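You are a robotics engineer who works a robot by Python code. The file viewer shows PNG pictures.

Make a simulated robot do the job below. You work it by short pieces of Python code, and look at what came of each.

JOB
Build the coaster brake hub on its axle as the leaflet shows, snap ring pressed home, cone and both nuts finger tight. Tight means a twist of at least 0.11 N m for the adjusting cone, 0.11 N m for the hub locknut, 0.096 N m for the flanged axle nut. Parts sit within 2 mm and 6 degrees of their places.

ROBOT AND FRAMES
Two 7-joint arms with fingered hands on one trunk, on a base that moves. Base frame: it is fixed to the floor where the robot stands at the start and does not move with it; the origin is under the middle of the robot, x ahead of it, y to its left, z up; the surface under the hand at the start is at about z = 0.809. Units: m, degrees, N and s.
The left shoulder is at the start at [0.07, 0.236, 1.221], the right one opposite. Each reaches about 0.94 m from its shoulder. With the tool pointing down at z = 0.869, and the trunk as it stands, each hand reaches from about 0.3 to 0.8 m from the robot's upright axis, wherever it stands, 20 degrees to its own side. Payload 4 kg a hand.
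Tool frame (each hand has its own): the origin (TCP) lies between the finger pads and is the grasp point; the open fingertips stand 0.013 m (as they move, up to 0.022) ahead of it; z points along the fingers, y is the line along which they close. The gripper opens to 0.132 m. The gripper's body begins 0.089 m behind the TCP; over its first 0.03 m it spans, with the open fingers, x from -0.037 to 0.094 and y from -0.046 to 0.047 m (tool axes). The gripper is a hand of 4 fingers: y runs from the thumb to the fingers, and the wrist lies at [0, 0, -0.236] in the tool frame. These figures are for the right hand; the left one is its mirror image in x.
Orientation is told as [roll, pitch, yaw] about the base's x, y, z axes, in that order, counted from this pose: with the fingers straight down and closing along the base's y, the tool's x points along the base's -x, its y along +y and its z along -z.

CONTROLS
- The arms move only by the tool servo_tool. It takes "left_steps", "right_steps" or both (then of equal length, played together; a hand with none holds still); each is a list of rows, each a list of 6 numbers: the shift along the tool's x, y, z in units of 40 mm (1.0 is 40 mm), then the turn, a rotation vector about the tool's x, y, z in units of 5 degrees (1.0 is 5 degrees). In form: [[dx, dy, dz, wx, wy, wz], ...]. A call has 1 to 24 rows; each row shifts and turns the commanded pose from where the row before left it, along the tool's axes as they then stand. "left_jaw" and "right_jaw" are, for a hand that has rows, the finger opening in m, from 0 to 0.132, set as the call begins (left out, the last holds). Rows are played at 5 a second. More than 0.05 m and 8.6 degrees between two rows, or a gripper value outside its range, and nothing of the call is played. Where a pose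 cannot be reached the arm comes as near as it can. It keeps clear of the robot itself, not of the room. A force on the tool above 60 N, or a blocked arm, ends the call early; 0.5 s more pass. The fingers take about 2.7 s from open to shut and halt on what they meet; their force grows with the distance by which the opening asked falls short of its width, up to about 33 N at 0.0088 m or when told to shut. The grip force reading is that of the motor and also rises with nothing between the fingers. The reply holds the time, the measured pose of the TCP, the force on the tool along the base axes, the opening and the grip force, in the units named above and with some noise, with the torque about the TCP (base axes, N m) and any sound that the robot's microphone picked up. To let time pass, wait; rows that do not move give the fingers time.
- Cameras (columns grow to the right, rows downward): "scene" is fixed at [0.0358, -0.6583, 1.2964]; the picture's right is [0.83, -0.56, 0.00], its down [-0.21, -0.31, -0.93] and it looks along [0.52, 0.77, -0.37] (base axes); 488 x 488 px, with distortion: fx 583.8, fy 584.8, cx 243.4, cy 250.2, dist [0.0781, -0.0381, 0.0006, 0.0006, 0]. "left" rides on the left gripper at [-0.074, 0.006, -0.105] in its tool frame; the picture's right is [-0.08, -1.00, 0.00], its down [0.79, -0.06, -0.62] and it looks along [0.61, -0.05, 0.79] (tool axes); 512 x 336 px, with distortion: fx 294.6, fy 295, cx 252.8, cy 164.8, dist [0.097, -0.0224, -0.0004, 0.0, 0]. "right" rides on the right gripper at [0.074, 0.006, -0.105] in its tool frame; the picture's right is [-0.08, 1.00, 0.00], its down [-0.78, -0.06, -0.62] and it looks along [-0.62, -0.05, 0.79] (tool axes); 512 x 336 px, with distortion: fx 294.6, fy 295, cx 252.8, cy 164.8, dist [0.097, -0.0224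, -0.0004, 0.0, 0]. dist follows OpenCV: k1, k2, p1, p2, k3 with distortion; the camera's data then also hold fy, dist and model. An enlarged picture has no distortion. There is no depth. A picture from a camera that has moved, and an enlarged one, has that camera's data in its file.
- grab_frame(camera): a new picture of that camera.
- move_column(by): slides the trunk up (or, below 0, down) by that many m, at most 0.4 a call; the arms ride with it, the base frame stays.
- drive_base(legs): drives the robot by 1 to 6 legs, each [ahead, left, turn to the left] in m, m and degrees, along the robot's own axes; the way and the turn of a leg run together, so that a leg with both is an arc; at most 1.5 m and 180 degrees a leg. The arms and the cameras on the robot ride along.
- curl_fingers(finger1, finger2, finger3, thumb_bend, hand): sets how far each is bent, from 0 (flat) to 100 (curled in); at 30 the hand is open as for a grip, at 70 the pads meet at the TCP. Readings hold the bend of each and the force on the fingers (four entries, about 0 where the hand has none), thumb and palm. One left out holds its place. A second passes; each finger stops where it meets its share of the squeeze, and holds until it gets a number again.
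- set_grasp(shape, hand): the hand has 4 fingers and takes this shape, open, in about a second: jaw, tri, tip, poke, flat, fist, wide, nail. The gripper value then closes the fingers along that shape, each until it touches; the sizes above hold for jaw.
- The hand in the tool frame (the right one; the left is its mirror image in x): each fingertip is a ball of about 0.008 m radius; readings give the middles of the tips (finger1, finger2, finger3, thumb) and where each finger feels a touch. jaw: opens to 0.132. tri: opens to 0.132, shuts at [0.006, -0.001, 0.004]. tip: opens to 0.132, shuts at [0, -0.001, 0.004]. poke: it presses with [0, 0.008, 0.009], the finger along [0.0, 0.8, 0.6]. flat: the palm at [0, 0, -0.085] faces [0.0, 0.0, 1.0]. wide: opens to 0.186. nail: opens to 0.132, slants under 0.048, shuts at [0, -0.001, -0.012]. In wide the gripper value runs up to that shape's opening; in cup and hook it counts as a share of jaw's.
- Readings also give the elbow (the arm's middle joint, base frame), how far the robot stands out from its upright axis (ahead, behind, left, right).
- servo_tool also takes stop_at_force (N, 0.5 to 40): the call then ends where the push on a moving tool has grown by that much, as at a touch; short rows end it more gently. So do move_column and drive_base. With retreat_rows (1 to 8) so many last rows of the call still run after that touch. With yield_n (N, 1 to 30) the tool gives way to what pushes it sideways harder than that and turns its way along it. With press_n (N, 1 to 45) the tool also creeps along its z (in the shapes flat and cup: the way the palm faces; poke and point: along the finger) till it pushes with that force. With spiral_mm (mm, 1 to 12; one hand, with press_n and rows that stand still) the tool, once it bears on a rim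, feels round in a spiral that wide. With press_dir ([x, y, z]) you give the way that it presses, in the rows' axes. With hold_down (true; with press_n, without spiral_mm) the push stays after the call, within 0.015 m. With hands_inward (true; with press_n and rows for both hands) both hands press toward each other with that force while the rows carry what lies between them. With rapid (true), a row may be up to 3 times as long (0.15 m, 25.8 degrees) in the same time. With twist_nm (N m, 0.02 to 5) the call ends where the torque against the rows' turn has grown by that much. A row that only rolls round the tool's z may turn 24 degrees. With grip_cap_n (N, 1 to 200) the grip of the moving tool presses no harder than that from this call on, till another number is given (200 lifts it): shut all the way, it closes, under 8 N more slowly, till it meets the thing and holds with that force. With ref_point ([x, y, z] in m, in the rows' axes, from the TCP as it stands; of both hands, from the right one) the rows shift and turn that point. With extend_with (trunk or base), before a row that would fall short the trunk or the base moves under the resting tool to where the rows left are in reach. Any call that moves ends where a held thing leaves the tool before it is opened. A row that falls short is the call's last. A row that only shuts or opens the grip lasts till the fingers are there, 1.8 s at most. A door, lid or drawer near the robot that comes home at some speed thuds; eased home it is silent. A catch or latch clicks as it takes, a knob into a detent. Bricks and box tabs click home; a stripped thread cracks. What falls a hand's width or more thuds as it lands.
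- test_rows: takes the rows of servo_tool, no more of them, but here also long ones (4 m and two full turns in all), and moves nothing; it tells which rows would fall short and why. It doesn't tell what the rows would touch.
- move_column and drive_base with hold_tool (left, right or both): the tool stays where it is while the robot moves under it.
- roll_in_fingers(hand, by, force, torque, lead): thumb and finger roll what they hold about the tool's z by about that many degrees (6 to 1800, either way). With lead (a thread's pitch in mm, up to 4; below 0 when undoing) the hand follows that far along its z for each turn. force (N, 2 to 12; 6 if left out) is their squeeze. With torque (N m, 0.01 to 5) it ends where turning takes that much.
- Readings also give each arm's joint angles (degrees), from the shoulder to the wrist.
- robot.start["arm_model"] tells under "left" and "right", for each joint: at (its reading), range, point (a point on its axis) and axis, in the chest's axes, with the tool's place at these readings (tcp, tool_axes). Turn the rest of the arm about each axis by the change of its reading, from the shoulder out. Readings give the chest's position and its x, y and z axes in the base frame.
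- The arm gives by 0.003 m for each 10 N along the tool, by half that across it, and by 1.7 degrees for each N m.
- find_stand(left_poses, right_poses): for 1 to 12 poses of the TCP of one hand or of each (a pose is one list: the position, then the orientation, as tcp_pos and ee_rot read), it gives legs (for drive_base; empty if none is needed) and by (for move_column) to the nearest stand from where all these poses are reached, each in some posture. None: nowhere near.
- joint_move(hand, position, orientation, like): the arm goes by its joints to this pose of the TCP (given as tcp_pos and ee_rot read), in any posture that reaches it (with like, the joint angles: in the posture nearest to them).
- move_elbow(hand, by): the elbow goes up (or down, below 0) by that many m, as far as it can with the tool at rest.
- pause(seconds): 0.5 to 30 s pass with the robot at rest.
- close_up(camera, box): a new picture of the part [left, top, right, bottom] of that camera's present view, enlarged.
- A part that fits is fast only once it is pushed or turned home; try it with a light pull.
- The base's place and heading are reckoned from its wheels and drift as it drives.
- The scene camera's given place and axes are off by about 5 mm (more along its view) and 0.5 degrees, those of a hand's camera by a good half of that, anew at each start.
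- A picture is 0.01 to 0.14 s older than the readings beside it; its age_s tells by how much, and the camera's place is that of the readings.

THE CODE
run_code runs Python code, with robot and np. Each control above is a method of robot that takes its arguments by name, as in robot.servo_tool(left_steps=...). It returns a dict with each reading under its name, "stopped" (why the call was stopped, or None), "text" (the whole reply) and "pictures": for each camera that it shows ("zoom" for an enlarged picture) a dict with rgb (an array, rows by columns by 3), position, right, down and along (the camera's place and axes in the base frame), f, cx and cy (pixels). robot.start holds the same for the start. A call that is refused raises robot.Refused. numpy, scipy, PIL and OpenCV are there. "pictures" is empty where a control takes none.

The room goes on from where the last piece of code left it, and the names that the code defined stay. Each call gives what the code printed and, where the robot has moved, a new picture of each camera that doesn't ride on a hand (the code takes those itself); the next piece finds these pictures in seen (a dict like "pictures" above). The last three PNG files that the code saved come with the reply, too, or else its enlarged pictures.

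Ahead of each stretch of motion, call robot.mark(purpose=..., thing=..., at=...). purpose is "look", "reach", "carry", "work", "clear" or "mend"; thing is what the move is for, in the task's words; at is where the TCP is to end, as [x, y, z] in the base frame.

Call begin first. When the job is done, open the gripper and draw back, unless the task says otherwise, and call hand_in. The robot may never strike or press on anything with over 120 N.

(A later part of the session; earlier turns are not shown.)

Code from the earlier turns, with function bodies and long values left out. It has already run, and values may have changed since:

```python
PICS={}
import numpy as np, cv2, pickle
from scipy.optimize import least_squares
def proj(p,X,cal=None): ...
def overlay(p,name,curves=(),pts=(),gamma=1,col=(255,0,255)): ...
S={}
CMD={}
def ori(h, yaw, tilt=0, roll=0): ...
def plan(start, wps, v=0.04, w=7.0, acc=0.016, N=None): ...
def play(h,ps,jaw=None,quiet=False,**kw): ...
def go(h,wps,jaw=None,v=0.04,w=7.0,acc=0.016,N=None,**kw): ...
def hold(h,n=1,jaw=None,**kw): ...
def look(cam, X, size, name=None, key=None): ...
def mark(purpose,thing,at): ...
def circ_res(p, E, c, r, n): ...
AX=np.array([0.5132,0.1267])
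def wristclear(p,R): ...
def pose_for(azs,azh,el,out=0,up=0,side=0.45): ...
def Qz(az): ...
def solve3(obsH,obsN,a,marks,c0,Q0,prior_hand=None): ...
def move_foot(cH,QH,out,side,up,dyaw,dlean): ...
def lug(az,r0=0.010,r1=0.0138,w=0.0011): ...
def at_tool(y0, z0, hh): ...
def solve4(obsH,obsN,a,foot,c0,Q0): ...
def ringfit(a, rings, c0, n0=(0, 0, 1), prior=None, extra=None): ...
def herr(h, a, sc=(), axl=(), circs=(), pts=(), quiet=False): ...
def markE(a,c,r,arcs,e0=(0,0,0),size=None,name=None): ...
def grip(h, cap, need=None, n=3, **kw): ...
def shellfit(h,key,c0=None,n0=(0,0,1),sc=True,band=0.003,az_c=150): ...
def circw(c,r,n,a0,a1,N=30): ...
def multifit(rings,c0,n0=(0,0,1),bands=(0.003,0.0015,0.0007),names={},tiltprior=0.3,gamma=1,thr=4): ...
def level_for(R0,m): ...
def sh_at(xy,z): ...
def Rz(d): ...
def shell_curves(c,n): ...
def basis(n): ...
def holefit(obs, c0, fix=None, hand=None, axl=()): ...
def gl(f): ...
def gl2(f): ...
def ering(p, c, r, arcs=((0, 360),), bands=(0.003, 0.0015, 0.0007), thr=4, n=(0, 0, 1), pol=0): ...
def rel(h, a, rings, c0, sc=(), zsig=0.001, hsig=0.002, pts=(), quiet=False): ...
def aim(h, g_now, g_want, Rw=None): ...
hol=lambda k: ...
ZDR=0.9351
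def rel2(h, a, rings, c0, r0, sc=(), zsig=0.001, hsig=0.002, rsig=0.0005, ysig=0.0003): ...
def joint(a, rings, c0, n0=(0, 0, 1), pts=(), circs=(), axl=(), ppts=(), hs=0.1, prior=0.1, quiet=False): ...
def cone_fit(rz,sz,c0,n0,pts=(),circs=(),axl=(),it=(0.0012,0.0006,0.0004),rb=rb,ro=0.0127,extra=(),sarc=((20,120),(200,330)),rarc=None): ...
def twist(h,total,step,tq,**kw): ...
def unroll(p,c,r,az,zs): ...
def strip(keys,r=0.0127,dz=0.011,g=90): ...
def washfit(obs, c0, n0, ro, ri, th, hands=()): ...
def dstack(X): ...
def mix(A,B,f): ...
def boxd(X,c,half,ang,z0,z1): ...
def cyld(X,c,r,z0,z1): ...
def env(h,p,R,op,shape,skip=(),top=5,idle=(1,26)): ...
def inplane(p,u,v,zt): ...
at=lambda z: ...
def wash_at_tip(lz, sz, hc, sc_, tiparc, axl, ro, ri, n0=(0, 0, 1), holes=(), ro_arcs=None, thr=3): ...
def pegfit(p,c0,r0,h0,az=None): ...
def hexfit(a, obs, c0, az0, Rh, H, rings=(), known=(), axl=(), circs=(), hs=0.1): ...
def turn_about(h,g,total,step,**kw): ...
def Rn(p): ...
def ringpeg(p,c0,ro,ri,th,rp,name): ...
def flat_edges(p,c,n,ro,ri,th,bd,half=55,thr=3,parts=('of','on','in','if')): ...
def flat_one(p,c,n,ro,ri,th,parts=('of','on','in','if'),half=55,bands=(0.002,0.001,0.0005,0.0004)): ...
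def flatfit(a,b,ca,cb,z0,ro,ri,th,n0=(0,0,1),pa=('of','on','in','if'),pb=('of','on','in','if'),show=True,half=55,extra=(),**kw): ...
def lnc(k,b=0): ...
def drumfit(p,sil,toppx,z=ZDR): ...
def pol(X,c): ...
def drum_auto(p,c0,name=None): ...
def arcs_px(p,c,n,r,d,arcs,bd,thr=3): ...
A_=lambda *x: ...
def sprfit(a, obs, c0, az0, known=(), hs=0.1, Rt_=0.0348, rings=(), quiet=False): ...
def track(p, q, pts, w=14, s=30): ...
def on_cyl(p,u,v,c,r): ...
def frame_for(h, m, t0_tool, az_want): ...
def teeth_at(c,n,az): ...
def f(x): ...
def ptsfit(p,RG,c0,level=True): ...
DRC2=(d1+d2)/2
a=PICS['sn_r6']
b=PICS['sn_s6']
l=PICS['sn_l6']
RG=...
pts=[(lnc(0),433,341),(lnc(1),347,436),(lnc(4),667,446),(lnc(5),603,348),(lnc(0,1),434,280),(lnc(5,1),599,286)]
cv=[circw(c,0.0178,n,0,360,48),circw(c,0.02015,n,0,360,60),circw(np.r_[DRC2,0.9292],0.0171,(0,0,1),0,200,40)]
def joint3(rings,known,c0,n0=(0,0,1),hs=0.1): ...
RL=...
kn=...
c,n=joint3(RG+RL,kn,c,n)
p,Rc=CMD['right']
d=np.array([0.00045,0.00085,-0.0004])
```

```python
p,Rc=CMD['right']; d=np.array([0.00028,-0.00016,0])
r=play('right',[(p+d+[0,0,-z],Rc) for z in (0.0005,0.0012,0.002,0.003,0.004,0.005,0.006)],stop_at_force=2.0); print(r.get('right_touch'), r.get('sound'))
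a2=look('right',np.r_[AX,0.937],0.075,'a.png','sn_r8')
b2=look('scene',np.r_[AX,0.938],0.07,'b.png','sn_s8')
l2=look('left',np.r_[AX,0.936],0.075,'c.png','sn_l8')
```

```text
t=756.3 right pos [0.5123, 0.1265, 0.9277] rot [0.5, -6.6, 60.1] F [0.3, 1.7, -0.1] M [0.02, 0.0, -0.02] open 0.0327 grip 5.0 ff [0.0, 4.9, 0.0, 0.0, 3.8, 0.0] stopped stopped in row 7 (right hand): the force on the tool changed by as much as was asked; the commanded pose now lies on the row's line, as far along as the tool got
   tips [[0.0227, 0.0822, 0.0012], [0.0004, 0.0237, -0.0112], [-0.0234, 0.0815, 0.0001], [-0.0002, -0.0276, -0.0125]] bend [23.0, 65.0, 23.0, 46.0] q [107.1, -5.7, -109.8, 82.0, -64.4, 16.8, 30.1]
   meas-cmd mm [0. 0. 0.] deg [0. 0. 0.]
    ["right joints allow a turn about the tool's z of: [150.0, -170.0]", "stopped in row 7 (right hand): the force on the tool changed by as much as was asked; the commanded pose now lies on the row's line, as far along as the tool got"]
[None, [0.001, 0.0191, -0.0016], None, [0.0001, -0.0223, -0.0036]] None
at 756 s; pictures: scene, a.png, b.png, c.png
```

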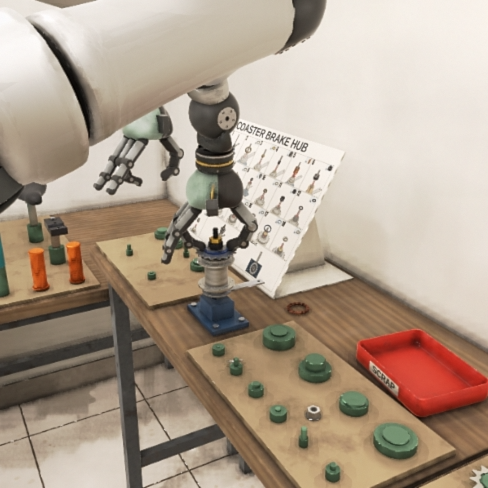

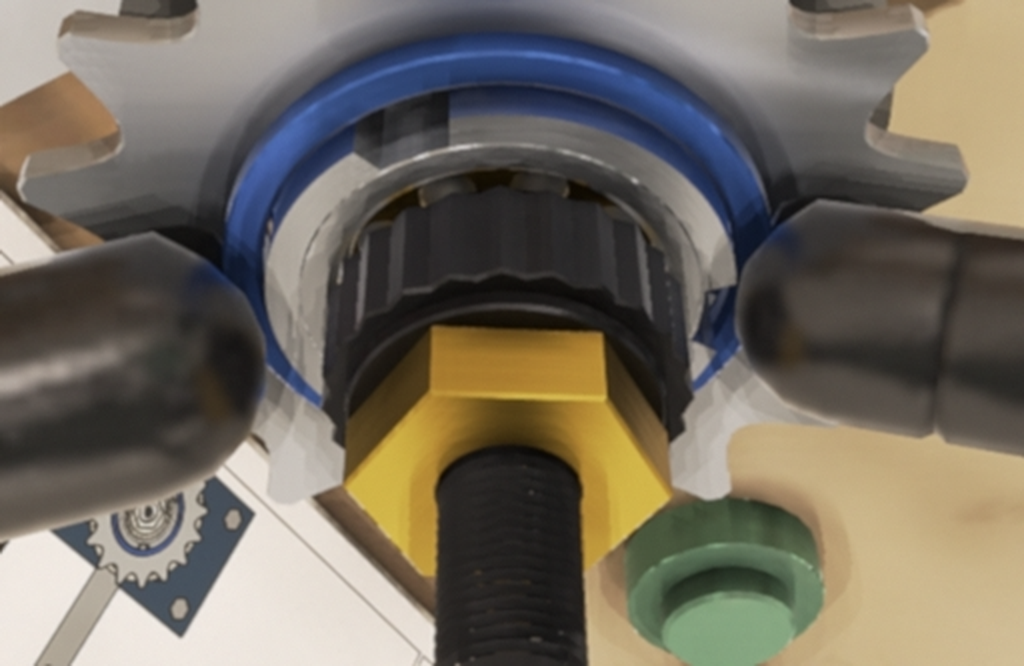

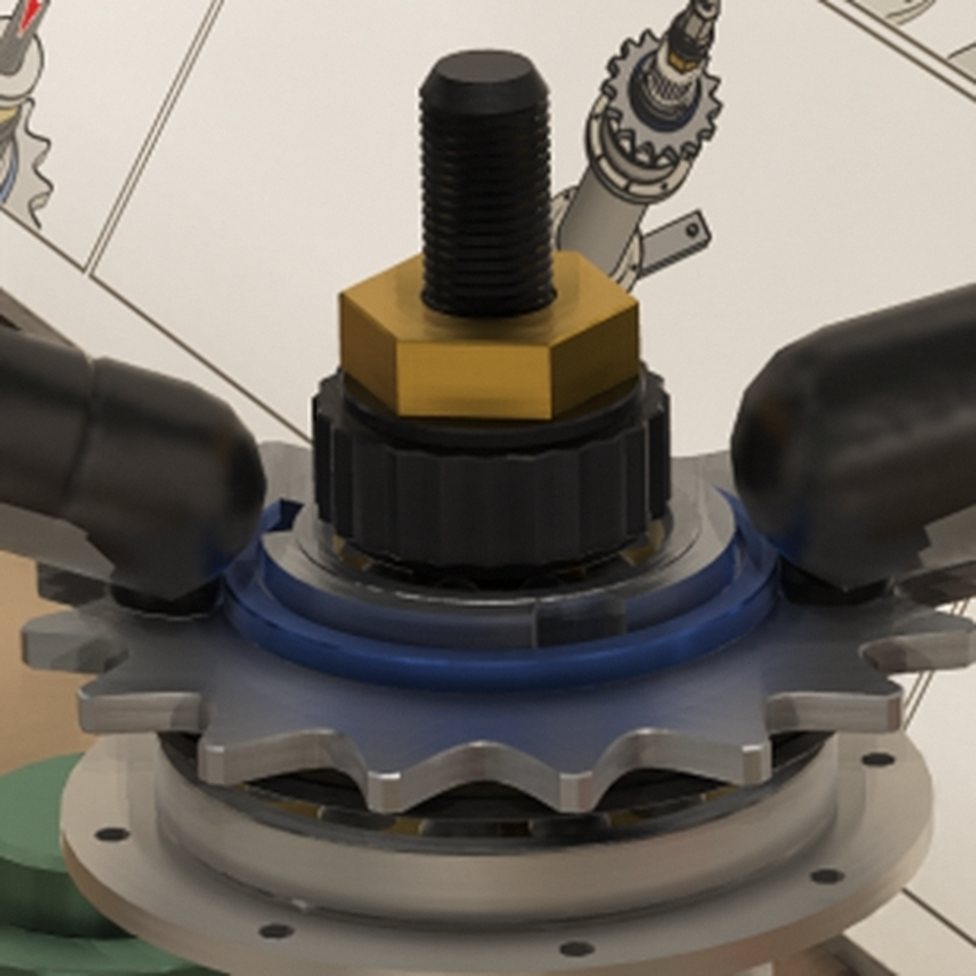

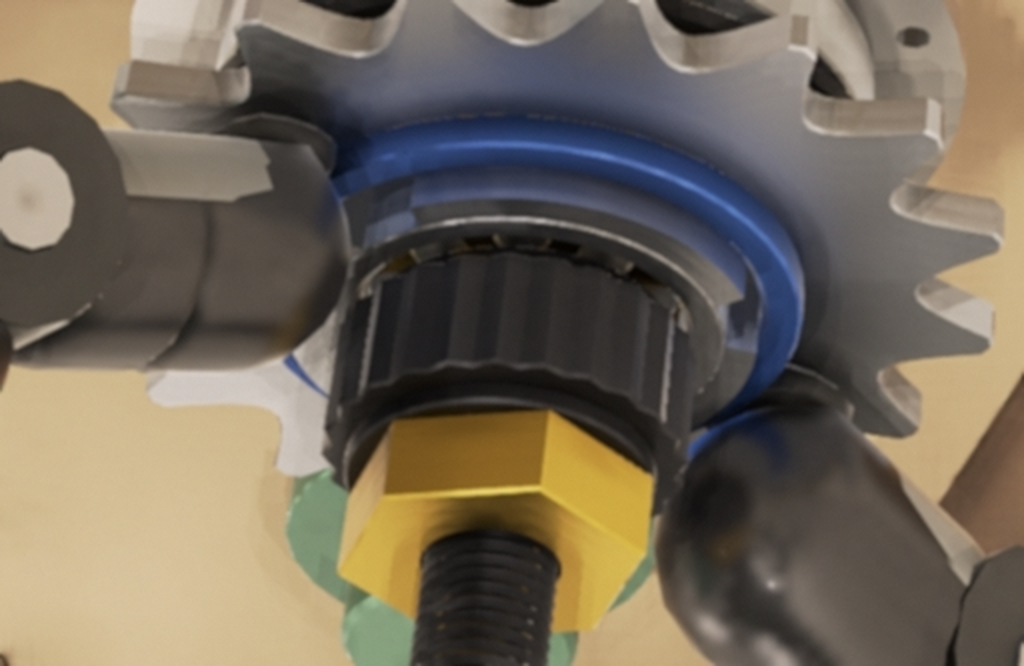

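```python
print(r['text'][r['text'].find('right_tcp_pos'):])
b=PICS['sn_s8']
DRC2=drum_auto(b,DRC2)
E=arcs_px(b,np.r_[DRC2,0.932],(0,0,1),0.02015,0.0025,((-60,60),),0.0006,thr=2)
print('outer bottom z',np.round([on_cyl(b,*u,DRC2,0.02015)[1] for u in E],4))
E=arcs_px(b,np.r_[DRC2,0.932],(0,0,1),0.0177,0,((-60,60),),0.0007,thr=2)
print('inner top z',np.round([on_cyl(b,*u,DRC2,0.0177)[1] for u in E],4))
b0=PICS['sn_s5']; print('sprocket at wall',[on_cyl(b0,*u,DRC2,0.01715) for u in ((400,722),(480,730),(530,729),(640,711))])
z=look('scene',np.r_[AX-0.017*np.array([0.52,0.85]),0.932],0.035,'b.png','sn_z')
```

```text
right_tcp_pos: [0.5123, 0.1265, 0.9277]
right_ee_rot: [0.5, -6.6, 60.1]
right_force: [0.3, 1.7, -0.1]
right_moment: [0.02, 0.0, -0.02]
right_opening: 0.0327
right_grasp_force: 5.0
right_shape: nail
right_bend: [23.0, 65.0, 23.0, 46.0]
right_finger forces: [0.0, 4.9, 0.0, 0.0, 3.8, 0.0]
right_fingertips: [[0.0227, 0.0822, 0.0012], [0.0004, 0.0237, -0.0112], [-0.0234, 0.0815, 0.0001], [-0.0002, -0.0276, -0.0125]]
right_touch: [-, [0.001, 0.0191, -0.0016], -, [0.0001, -0.0223, -0.0036]]
right_joint angles: [107.1, -5.7, -109.8, 82.0, -64.4, 16.8, 30.1]
right_elbow: [0.4024, -0.1714, 1.3147]
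right joints allow a turn about the tool's z of: [150.0, -170.0]
trunk travel left (down, up): [-0.702, 0.238]
robot x, y, heading: [-0.0017, 0.0027, -0.1]
stands out: [0.583, 0.288, 0.567, 0.296]
chest position: [0.0039, 0.0026, 1.2241]
chest axes: [[1.0, 0.0001, -0.0037], [-0.0001, 1.0, -0.002], [0.0037, 0.002, 1.0]]
stopped in row 7 (right hand): the force on the tool changed by as much as was asked; the commanded pose now lies on the row's line, as far along as the tool got
drum auto [-0.16 -0.93] 60
outer bottom z [0.9293 0.9296 0.9296 0.9293 0.9294 0.9296 0.9296 0.9294 0.9295 0.9294 0.9295 0.929  0.9294 0.9295 0.9297 0.9297 0.9297 0.9296 0.9295 0.9296 0.929  0.9289]
inner top z [0.9325 0.9326 0.9325 0.9326 0.9326 0.9326 0.9326 0.9326 0.9314 0.9314 0.9318 0.9319 0.9319 0.9319 0.9319 0.9319 0.9319 0.9318 0.9327 0.9327 0.9327]
sprocket at wall [(212.2, 0.9305), (233.6, 0.9304), (246.4, 0.9303), (277.6, 0.9302)]
at 756 s; pictures: b.png
```

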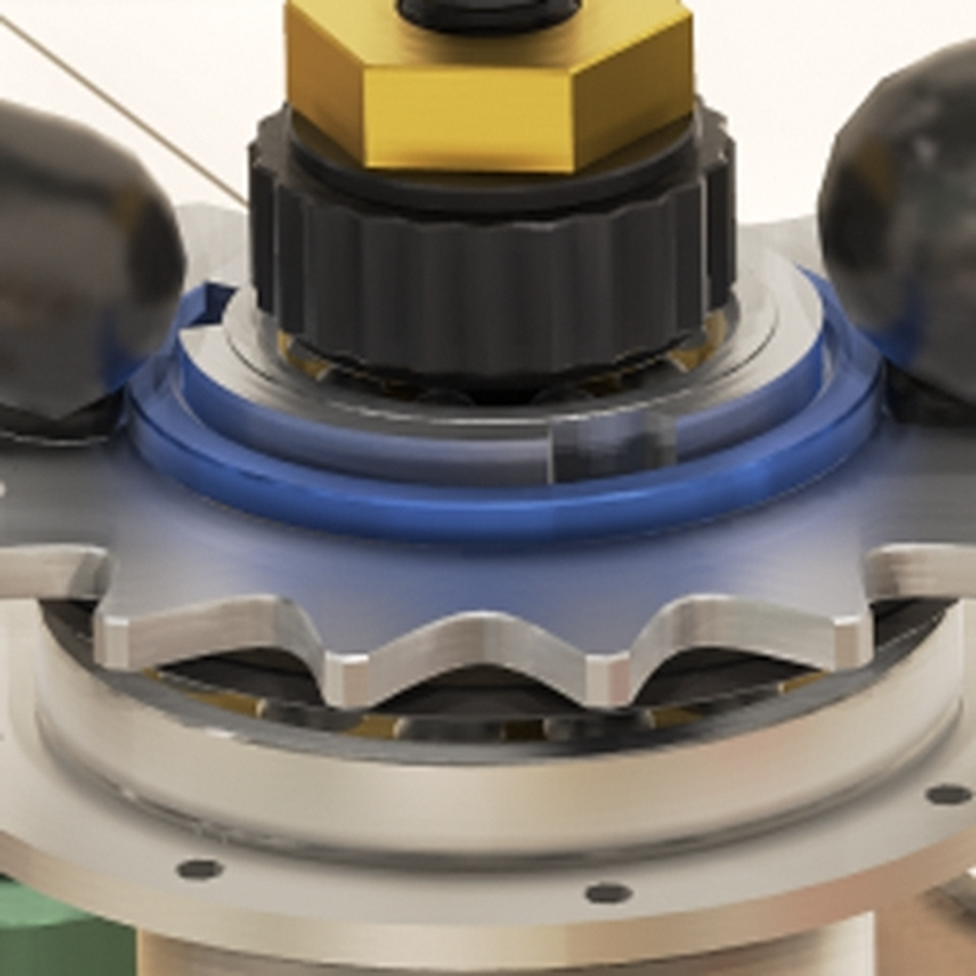

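```python
ks=[k for k in PICS if 'leaf' in k.lower() or k.startswith('L')]; print(ks[:40], len(PICS))
r_z=robot.close_up(camera='scene',box=[255,190,325,260]); z=r_z['pictures']['zoom']
from PIL import Image as Im_
Im_.fromarray(z['rgb']).resize((976,976),Im_.LANCZOS).save('a.png')
```

```text
[] 463
at 756 s; pictures: a.png
```

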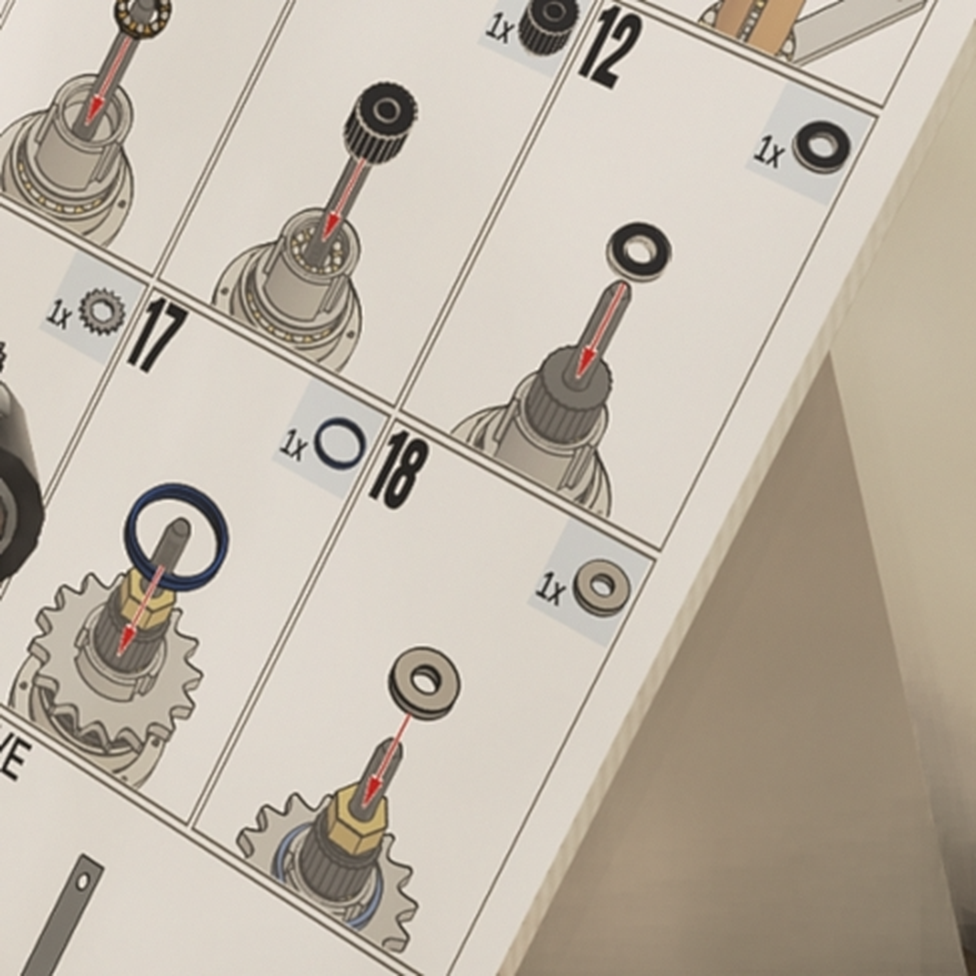

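```python
import inspect
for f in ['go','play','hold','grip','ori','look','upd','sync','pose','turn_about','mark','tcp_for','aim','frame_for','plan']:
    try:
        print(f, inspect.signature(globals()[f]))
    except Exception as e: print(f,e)
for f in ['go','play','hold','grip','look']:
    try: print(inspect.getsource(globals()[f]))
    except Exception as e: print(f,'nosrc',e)
print({k:S[k] for k in S if 'right' in k})
look('left',np.array([AX[0],AX[1],0.935]),0.07,'a.png','pr_l0')
look('scene',np.array([AX[0],AX[1],0.935]),0.11,'b.png','pr_s0')
look('right',np.array([AX[0],AX[1],0.935]),0.07,'c.png','pr_r0')
```

```text
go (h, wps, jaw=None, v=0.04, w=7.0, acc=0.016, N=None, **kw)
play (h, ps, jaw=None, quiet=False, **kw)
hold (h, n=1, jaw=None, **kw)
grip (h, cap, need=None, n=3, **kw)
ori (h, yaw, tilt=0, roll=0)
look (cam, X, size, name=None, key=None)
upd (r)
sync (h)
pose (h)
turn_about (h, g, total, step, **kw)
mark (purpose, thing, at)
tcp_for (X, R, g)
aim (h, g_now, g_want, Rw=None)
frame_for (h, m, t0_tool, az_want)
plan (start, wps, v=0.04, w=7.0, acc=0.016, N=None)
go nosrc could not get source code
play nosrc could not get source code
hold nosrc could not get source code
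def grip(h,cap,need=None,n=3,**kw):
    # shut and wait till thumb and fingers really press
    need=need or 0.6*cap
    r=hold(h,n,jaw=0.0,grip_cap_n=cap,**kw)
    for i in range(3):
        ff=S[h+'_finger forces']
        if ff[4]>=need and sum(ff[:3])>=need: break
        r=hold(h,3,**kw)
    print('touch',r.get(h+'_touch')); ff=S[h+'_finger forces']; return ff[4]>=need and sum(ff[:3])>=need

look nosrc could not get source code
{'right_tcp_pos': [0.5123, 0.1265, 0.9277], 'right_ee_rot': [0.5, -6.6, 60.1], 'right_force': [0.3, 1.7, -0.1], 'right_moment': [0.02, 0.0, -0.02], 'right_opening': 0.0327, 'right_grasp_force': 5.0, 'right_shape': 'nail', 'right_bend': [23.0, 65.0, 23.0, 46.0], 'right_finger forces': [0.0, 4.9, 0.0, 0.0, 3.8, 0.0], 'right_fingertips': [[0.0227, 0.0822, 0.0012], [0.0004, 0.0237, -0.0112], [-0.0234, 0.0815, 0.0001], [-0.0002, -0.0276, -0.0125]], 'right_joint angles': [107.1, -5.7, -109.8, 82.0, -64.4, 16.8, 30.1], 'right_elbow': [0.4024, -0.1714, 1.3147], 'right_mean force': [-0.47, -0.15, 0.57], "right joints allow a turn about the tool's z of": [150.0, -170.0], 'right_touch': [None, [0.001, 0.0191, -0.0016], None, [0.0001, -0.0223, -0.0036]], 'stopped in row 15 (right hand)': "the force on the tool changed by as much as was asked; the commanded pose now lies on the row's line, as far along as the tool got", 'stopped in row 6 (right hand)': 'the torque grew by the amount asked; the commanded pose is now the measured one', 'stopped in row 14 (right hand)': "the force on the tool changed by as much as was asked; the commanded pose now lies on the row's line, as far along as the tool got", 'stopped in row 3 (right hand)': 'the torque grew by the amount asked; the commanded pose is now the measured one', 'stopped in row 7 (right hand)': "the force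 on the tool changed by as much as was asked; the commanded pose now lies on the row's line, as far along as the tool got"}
at 756 s; pictures: a.png, b.png, c.png
```

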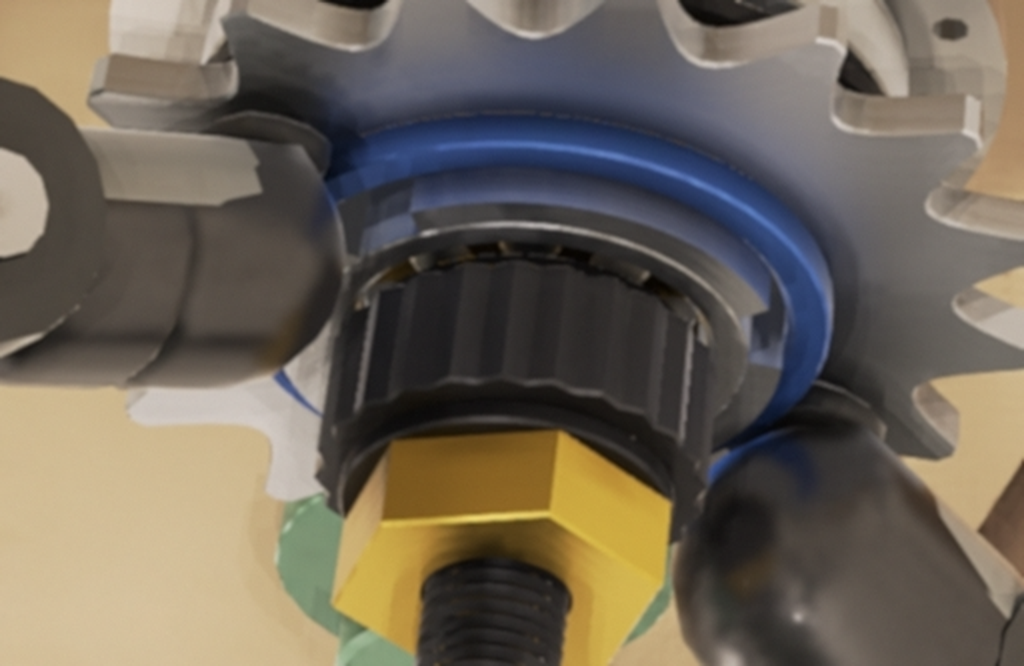

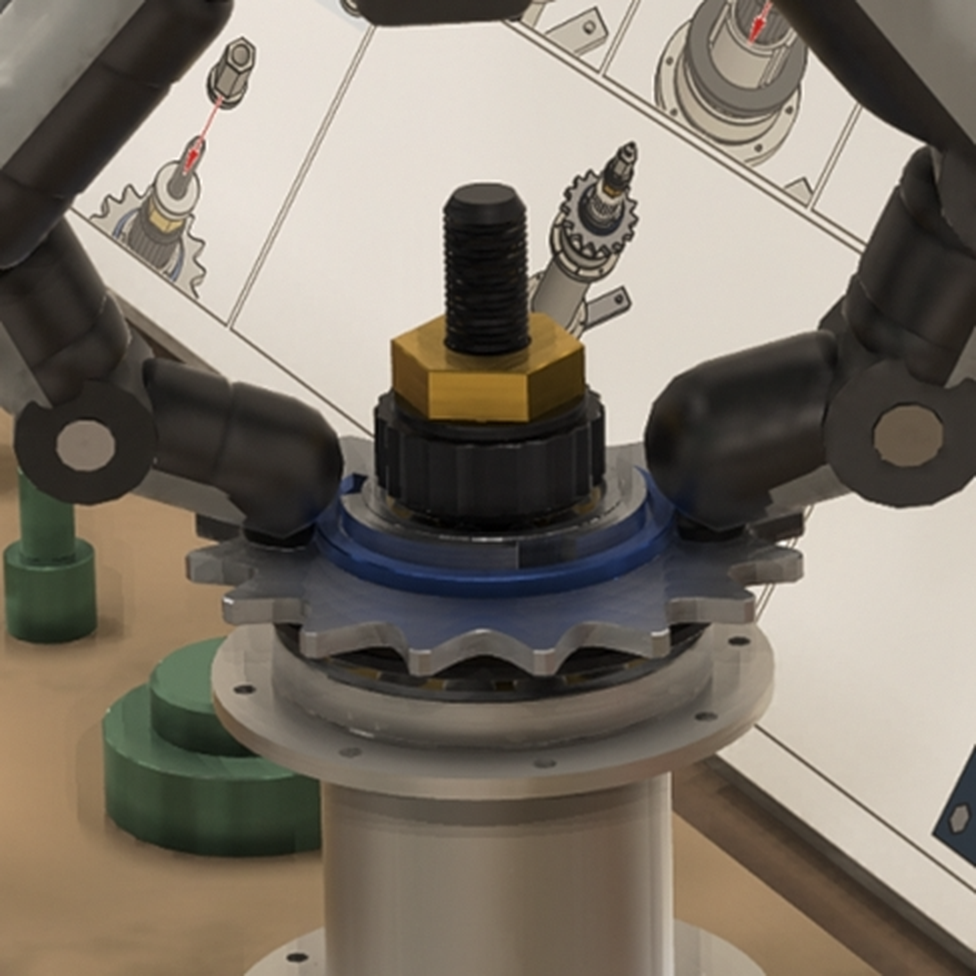

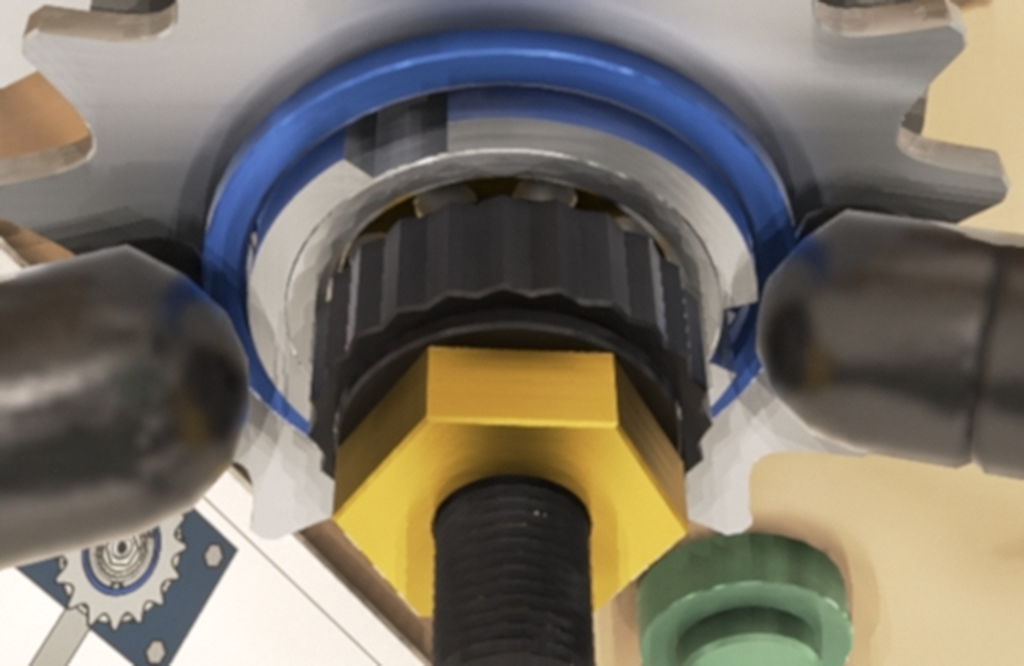

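```python
h='right'
p_,R_=CMD[h]
g_sn=np.array([0.0003,-0.0013,-0.0040])
Xc_=p_+R_@g_sn
print('ring centre in cmd frame',Xc_, p_)
Rup=ori(h,60,0)
pu=Xc_+np.array([0,0,0.0040])-Rup@g_sn
print(pu)
mark('work','snap ring',pu-np.array([0,0,0.002]))
r=go(h,[(p_,R_),(pu,Rup)],jaw=0.0375,v=0.004,w=3.0,N=4) if False else None
ps=[(p_,R_)]+plan((p_,R_),[(pu,Rup)],v=0.004,w=3.0,N=3)
print(len(ps)); 
for q in ps: print(np.round(q[0],4))
```

```text
ring centre in cmd frame [0.5131 0.1252 0.9316] [0.5123 0.1265 0.9277]
[0.5121 0.1261 0.9316]
4
[0.5123 0.1265 0.9277]
[0.5122 0.1264 0.929 ]
[0.5122 0.1262 0.9304]
[0.5121 0.1261 0.9316]
at 756 s; pictures: none, as the robot has not moved
```

```python
r=play(h,[(p_,R_)]+ps,jaw=0.0372)
print(S['right_fingertips'],S['right_touch'])
look('scene',np.array([AX[0],AX[1],0.935]),0.08,'b.png','pr_s1')
look('right',np.array([AX[0],AX[1],0.935]),0.07,'c.png','pr_r1')
```

```text
t=758.4 right pos [0.5123, 0.1262, 0.9305] rot [-0.1, 0.1, 59.9] F [0.3, -0.7, 0.4] M [-0.02, 0.0, -0.01] open 0.0367 grip 0.1 ff [0.0, 0.0, 0.0, 0.1, 0.0, 0.0] stopped None
   tips [[0.023, 0.1022, -0.0121], [0.0001, 0.0256, -0.0102], [-0.0231, 0.102, -0.0123], [0.0001, -0.028, -0.013]] bend [1.0, 63.0, 1.0, 46.0] q [108.4, -12.6, -112.4, 72.7, -69.7, 24.6, 26.3]
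   meas-cmd mm [ 0.2  0.1 -1.1] deg [-0.14 -0.04 -0.1 ]
    ["right joints allow a turn about the tool's z of: [150.0, -120.0]"]
[[0.023, 0.1022, -0.0121], [0.0001, 0.0256, -0.0102], [-0.0231, 0.102, -0.0123], [0.0001, -0.028, -0.013]] [None, [0.001, 0.0191, -0.0016], None, [0.0001, -0.0223, -0.0036]]
at 758 s; pictures: scene, b.png, c.png
```

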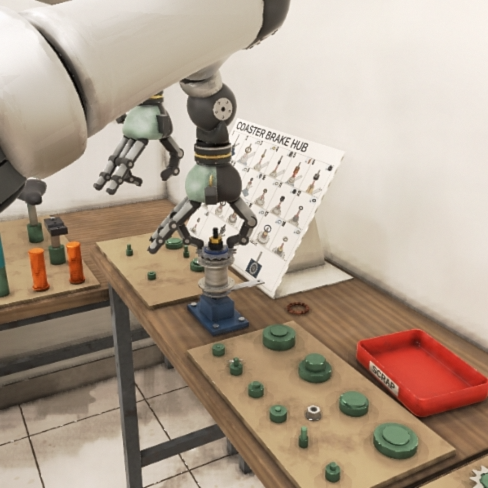

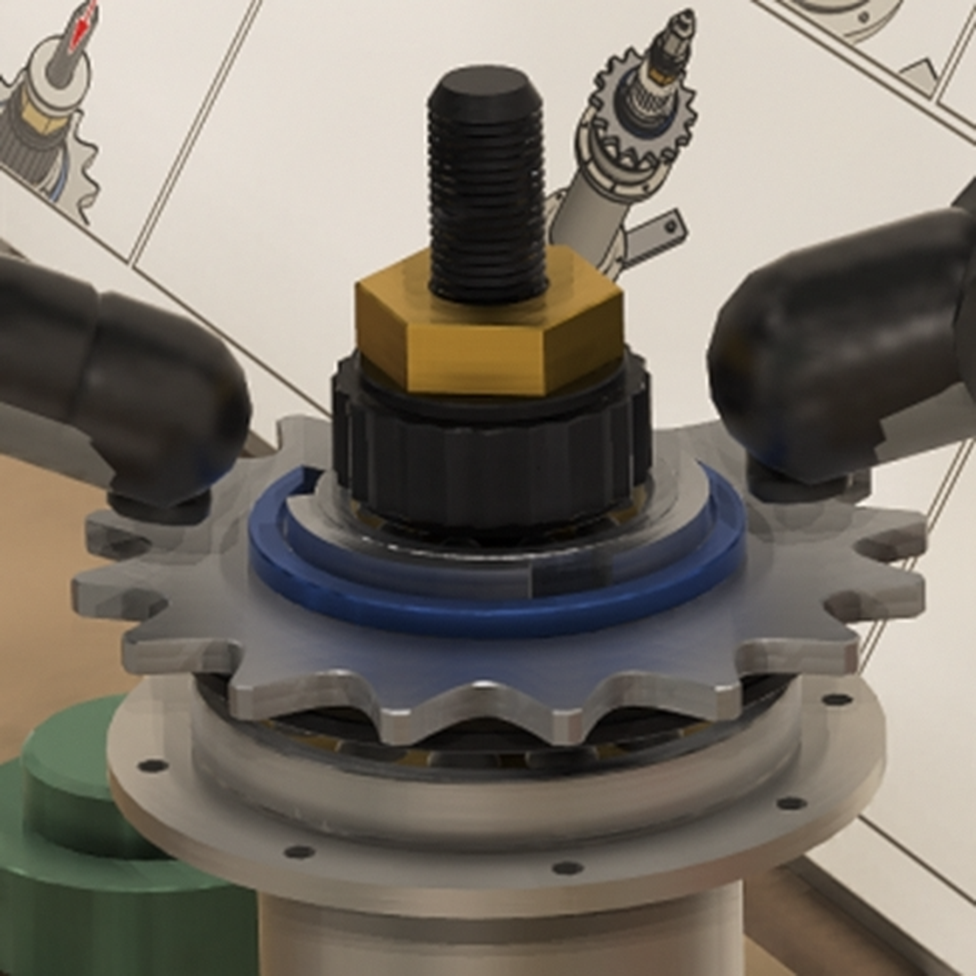

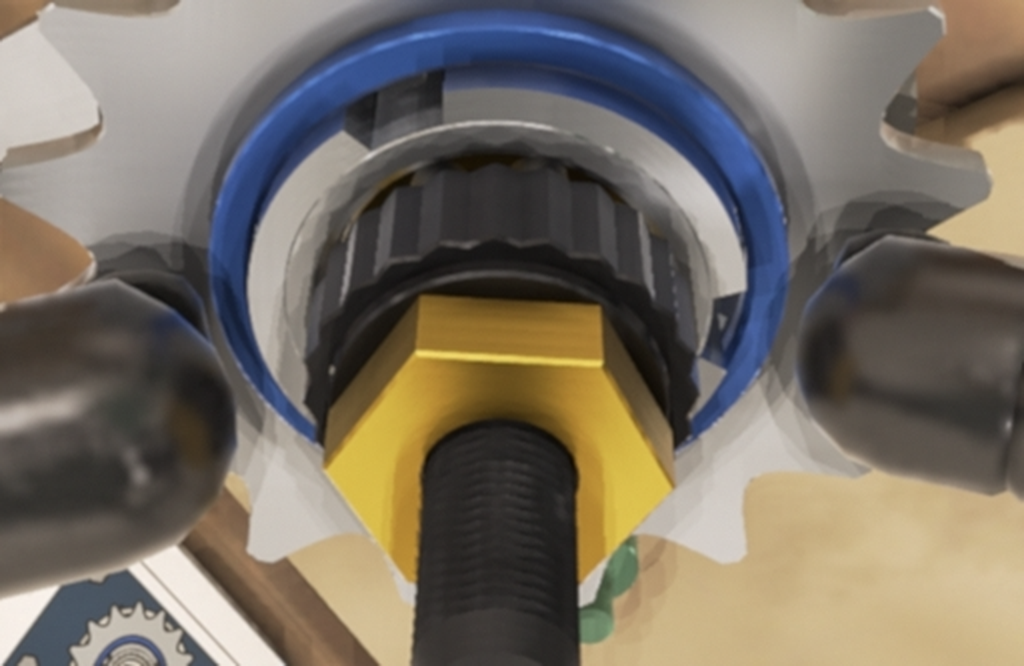

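```python
p_,R_=CMD[h]
from scipy.spatial.transform import Rotation as Rot_
R2_=R_@Rot_.from_rotvec([np.radians(-1.2),0,0]).as_matrix()
p2_=p_+R_@np.array([0,-0.0011,0])
r=play(h,[(p_,R_),(p2_,R2_),(p2_,R2_)],jaw=0.0302)
look('scene',np.array([AX[0],AX[1],0.935]),0.08,'b.png','pr_s2')
look('right',np.array([AX[0],AX[1],0.935]),0.07,'c.png','pr_r2')
```

```text
t=759.9 right pos [0.5149, 0.1255, 0.9316] rot [1.2, 0.1, 60.0] F [-0.2, -0.6, 0.7] M [0.02, 0.02, 0.0] open 0.0305 grip 0.0 ff [0.1, 0.1, 0.0, 0.0, 0.1, 0.0] stopped None
   tips [[0.023, 0.0994, -0.0088], [-0.0001, 0.0228, -0.0116], [-0.0227, 0.0994, -0.01], [-0.0004, -0.0254, -0.0132]] bend [4.0, 66.0, 4.0, 50.0] q [108.0, -12.3, -112.4, 71.9, -69.5, 25.8, 25.3]
   meas-cmd mm [ 1.8 -0.  -0. ] deg [-0.09  0.05  0.  ]
    ["right joints allow a turn about the tool's z of: [150.0, -130.0]"]
at 760 s; pictures: scene, b.png, c.png
```

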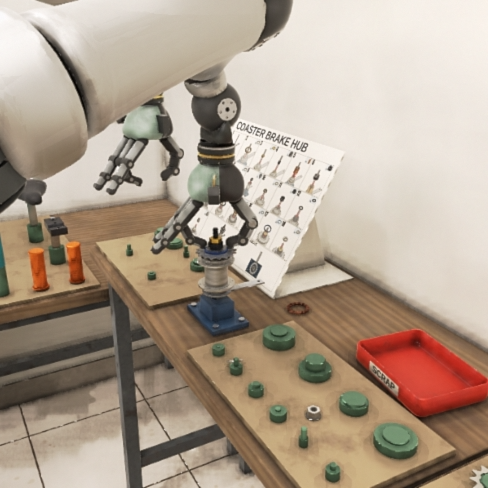

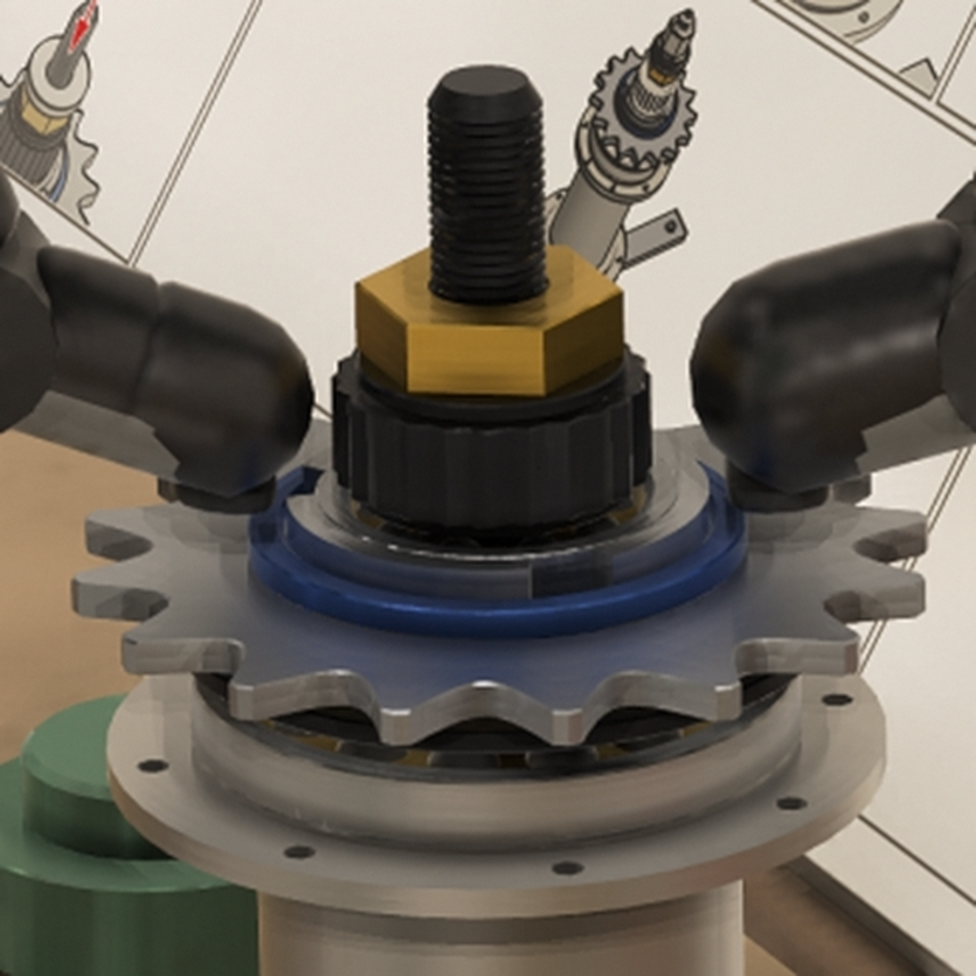

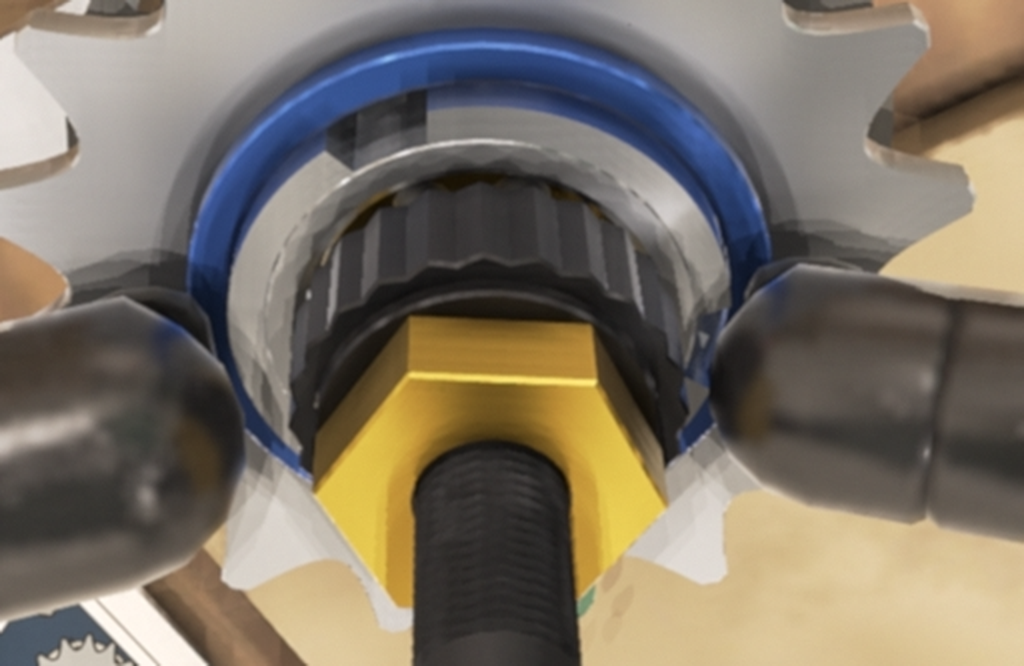

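```python
r=hold(h,7,press_n=15)
print(r['text'])
look('scene',np.array([AX[0],AX[1],0.935]),0.08,'b.png','pr_s3')
look('right',np.array([AX[0],AX[1],0.935]),0.07,'c.png','pr_r3')
```

```text
t=761.6 right pos [0.5127, 0.126, 0.9258] rot [1.1, -0.1, 59.9] F [0.2, -0.2, 13.6] M [-0.02, 0.01, -0.01] open 0.0329 grip 5.2 ff [0.0, 9.8, 0.1, 0.1, 9.5, 0.0] stopped None
   tips [[0.0229, 0.09, -0.0019], [-0.0002, 0.0233, -0.0134], [-0.0226, 0.0897, -0.0011], [0.0005, -0.024, -0.0157]] bend [14.0, 67.0, 14.0, 50.0] q [107.3, -12.4, -112.7, 71.7, -69.2, 25.0, 25.4]
   meas-cmd mm [0. 0. 0.] deg [0. 0. 0.]
    ["right joints allow a turn about the tool's z of: [150.0, -130.0]", 'heard: snap']
t: 761.6
left_tcp_pos: [0.5005, 0.3339, 0.9988]
left_ee_rot: [0.4, -0.2, 100.0]
left_force: [0.6, -0.4, 0.6]
left_mean force: [-0.09, -0.05, 0.06]
left_moment: [0.0, -0.02, 0.03]
left_opening: 0.0425
left_grasp_force: 0.0
left_shape: nail
left_bend: [2.0, 60.0, 1.0, 42.0]
left_finger forces: [0.0, 0.0, 0.0, 0.1, 0.1, 0.0]
left_fingertips: [[-0.0228, 0.1001, -0.0097], [-0.0001, 0.0304, -0.0106], [0.0235, 0.1021, -0.0125], [-0.0005, -0.0324, -0.0123]]
left_joint angles: [135.4, 47.9, -137.9, 108.6, -70.8, 23.6, -27.9]
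left_elbow: [0.2595, 0.477, 1.3857]
right_tcp_pos: [0.5127, 0.126, 0.9258]
right_ee_rot: [1.1, -0.1, 59.9]
right_force: [0.2, -0.2, 13.6]
right_mean force: [0.0, -0.24, 11.21]
right_moment: [-0.02, 0.01, -0.01]
right_opening: 0.0329
right_grasp_force: 5.2
right_shape: nail
right_bend: [14.0, 67.0, 14.0, 50.0]
right_finger forces: [0.0, 9.8, 0.1, 0.1, 9.5, 0.0]
right_fingertips: [[0.0229, 0.09, -0.0019], [-0.0002, 0.0233, -0.0134], [-0.0226, 0.0897, -0.0011], [0.0005, -0.024, -0.0157]]
right_touch: [-, [-0.0001, 0.0177, -0.0062], -, [-0.0004, -0.0195, -0.007]]
right_joint angles: [107.3, -12.4, -112.7, 71.7, -69.2, 25.0, 25.4]
right_elbow: [0.3906, -0.132, 1.3115]
right joints allow a turn about the tool's z of: [150.0, -130.0]
trunk travel left (down, up): [-0.702, 0.238]
robot x, y, heading: [-0.0017, 0.0027, -0.1]
stands out: [0.586, 0.288, 0.566, 0.302]
chest position: [0.0034, 0.0014, 1.2231]
chest axes: [[1.0, 0.0, -0.0025], [0.0, 1.0, -0.0015], [0.0025, 0.0015, 1.0]]
heard: snap
at 762 s; pictures: scene, b.png, c.png
```

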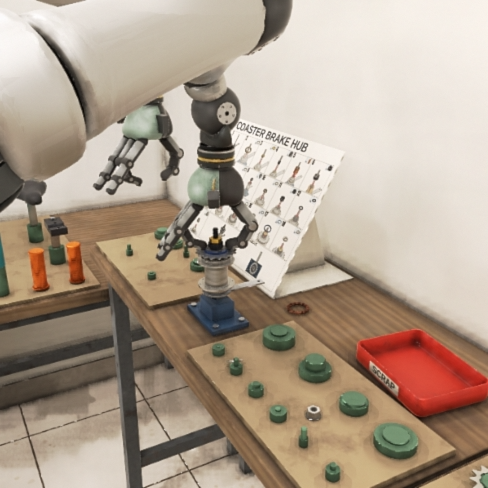

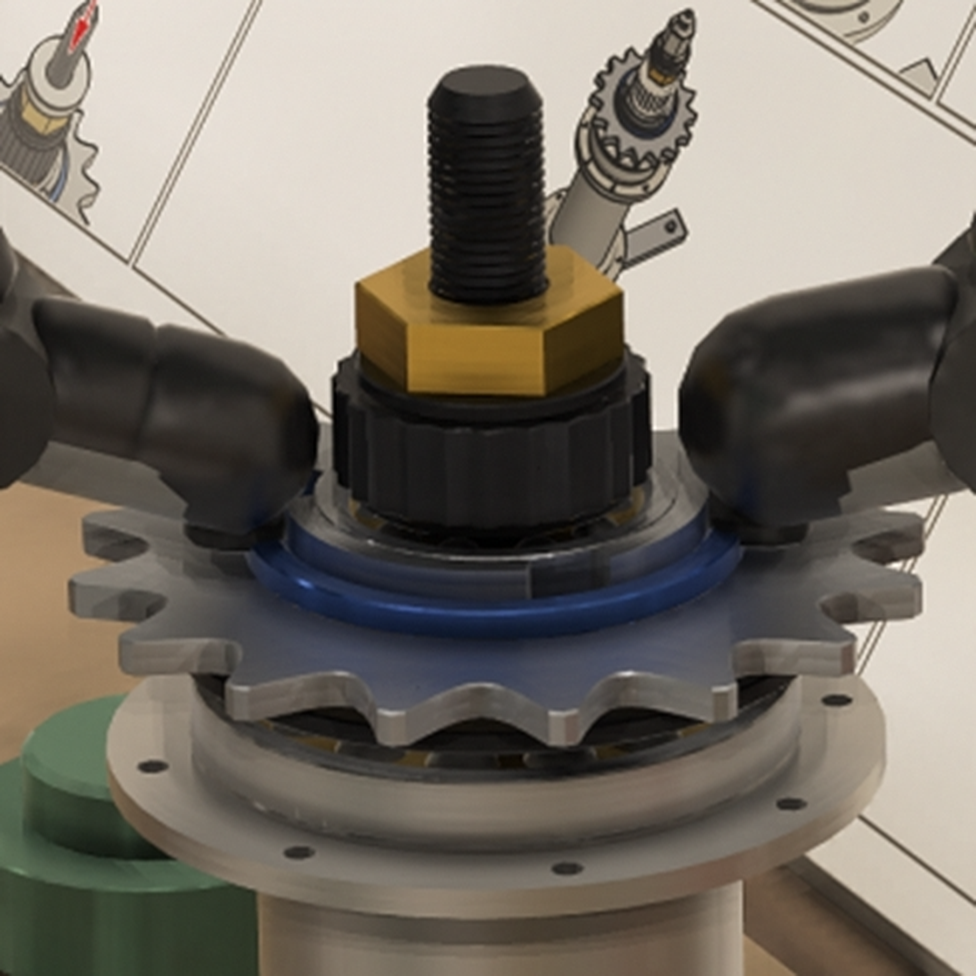

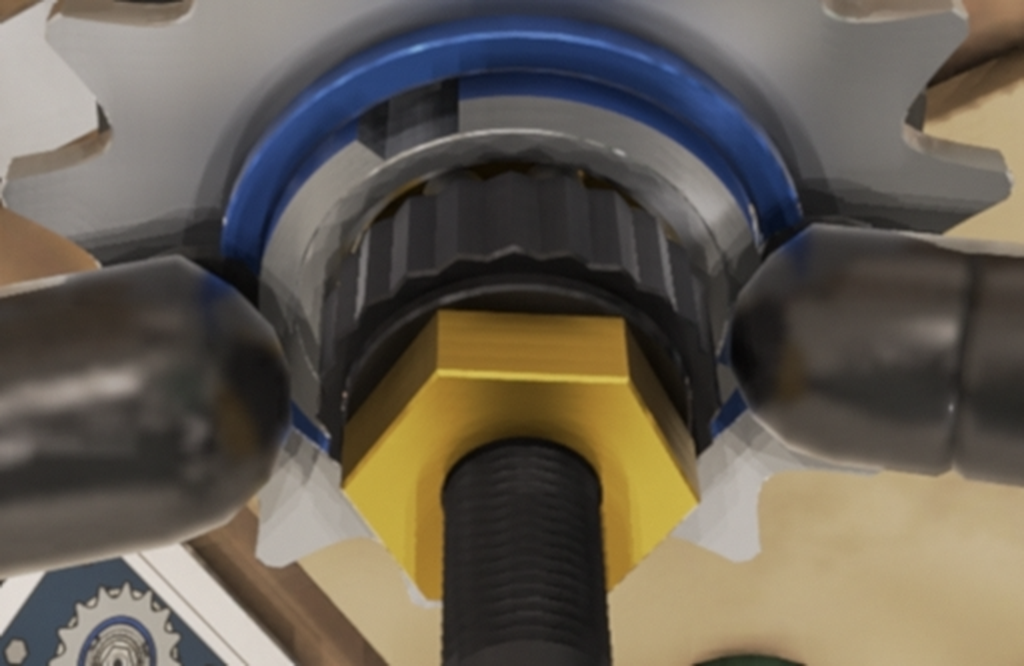

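```python
p_,R_=CMD[h]
p1_=p_+np.array([0,0,0.0026])
r=play(h,[(p_,R_),(p1_,R_),(p1_,R_)],jaw=0.0365)
look('scene',np.array([AX[0],AX[1],0.935]),0.08,'a.png','pr_s4')
```

```text
t=763.1 right pos [0.5126, 0.1265, 0.9255] rot [1.0, -0.1, 59.8] F [0.3, -1.2, 8.3] M [-0.01, -0.03, -0.02] open 0.0346 grip 0.0 ff [0.0, 3.6, 0.0, 0.0, 4.9, 0.0] stopped None
   tips [[0.0229, 0.09, -0.0019], [0.0001, 0.023, -0.0135], [-0.0226, 0.0897, -0.0011], [0.0004, -0.0254, -0.0165]] bend [13.0, 67.0, 13.0, 45.0] q [107.3, -12.3, -112.5, 71.9, -69.2, 24.8, 25.6]
   meas-cmd mm [-0.1  0.5 -2.9] deg [-0.05 -0.09 -0.1 ]
    ["right joints allow a turn about the tool's z of: [150.0, -130.0]"]
at 763 s; pictures: scene, a.png
```

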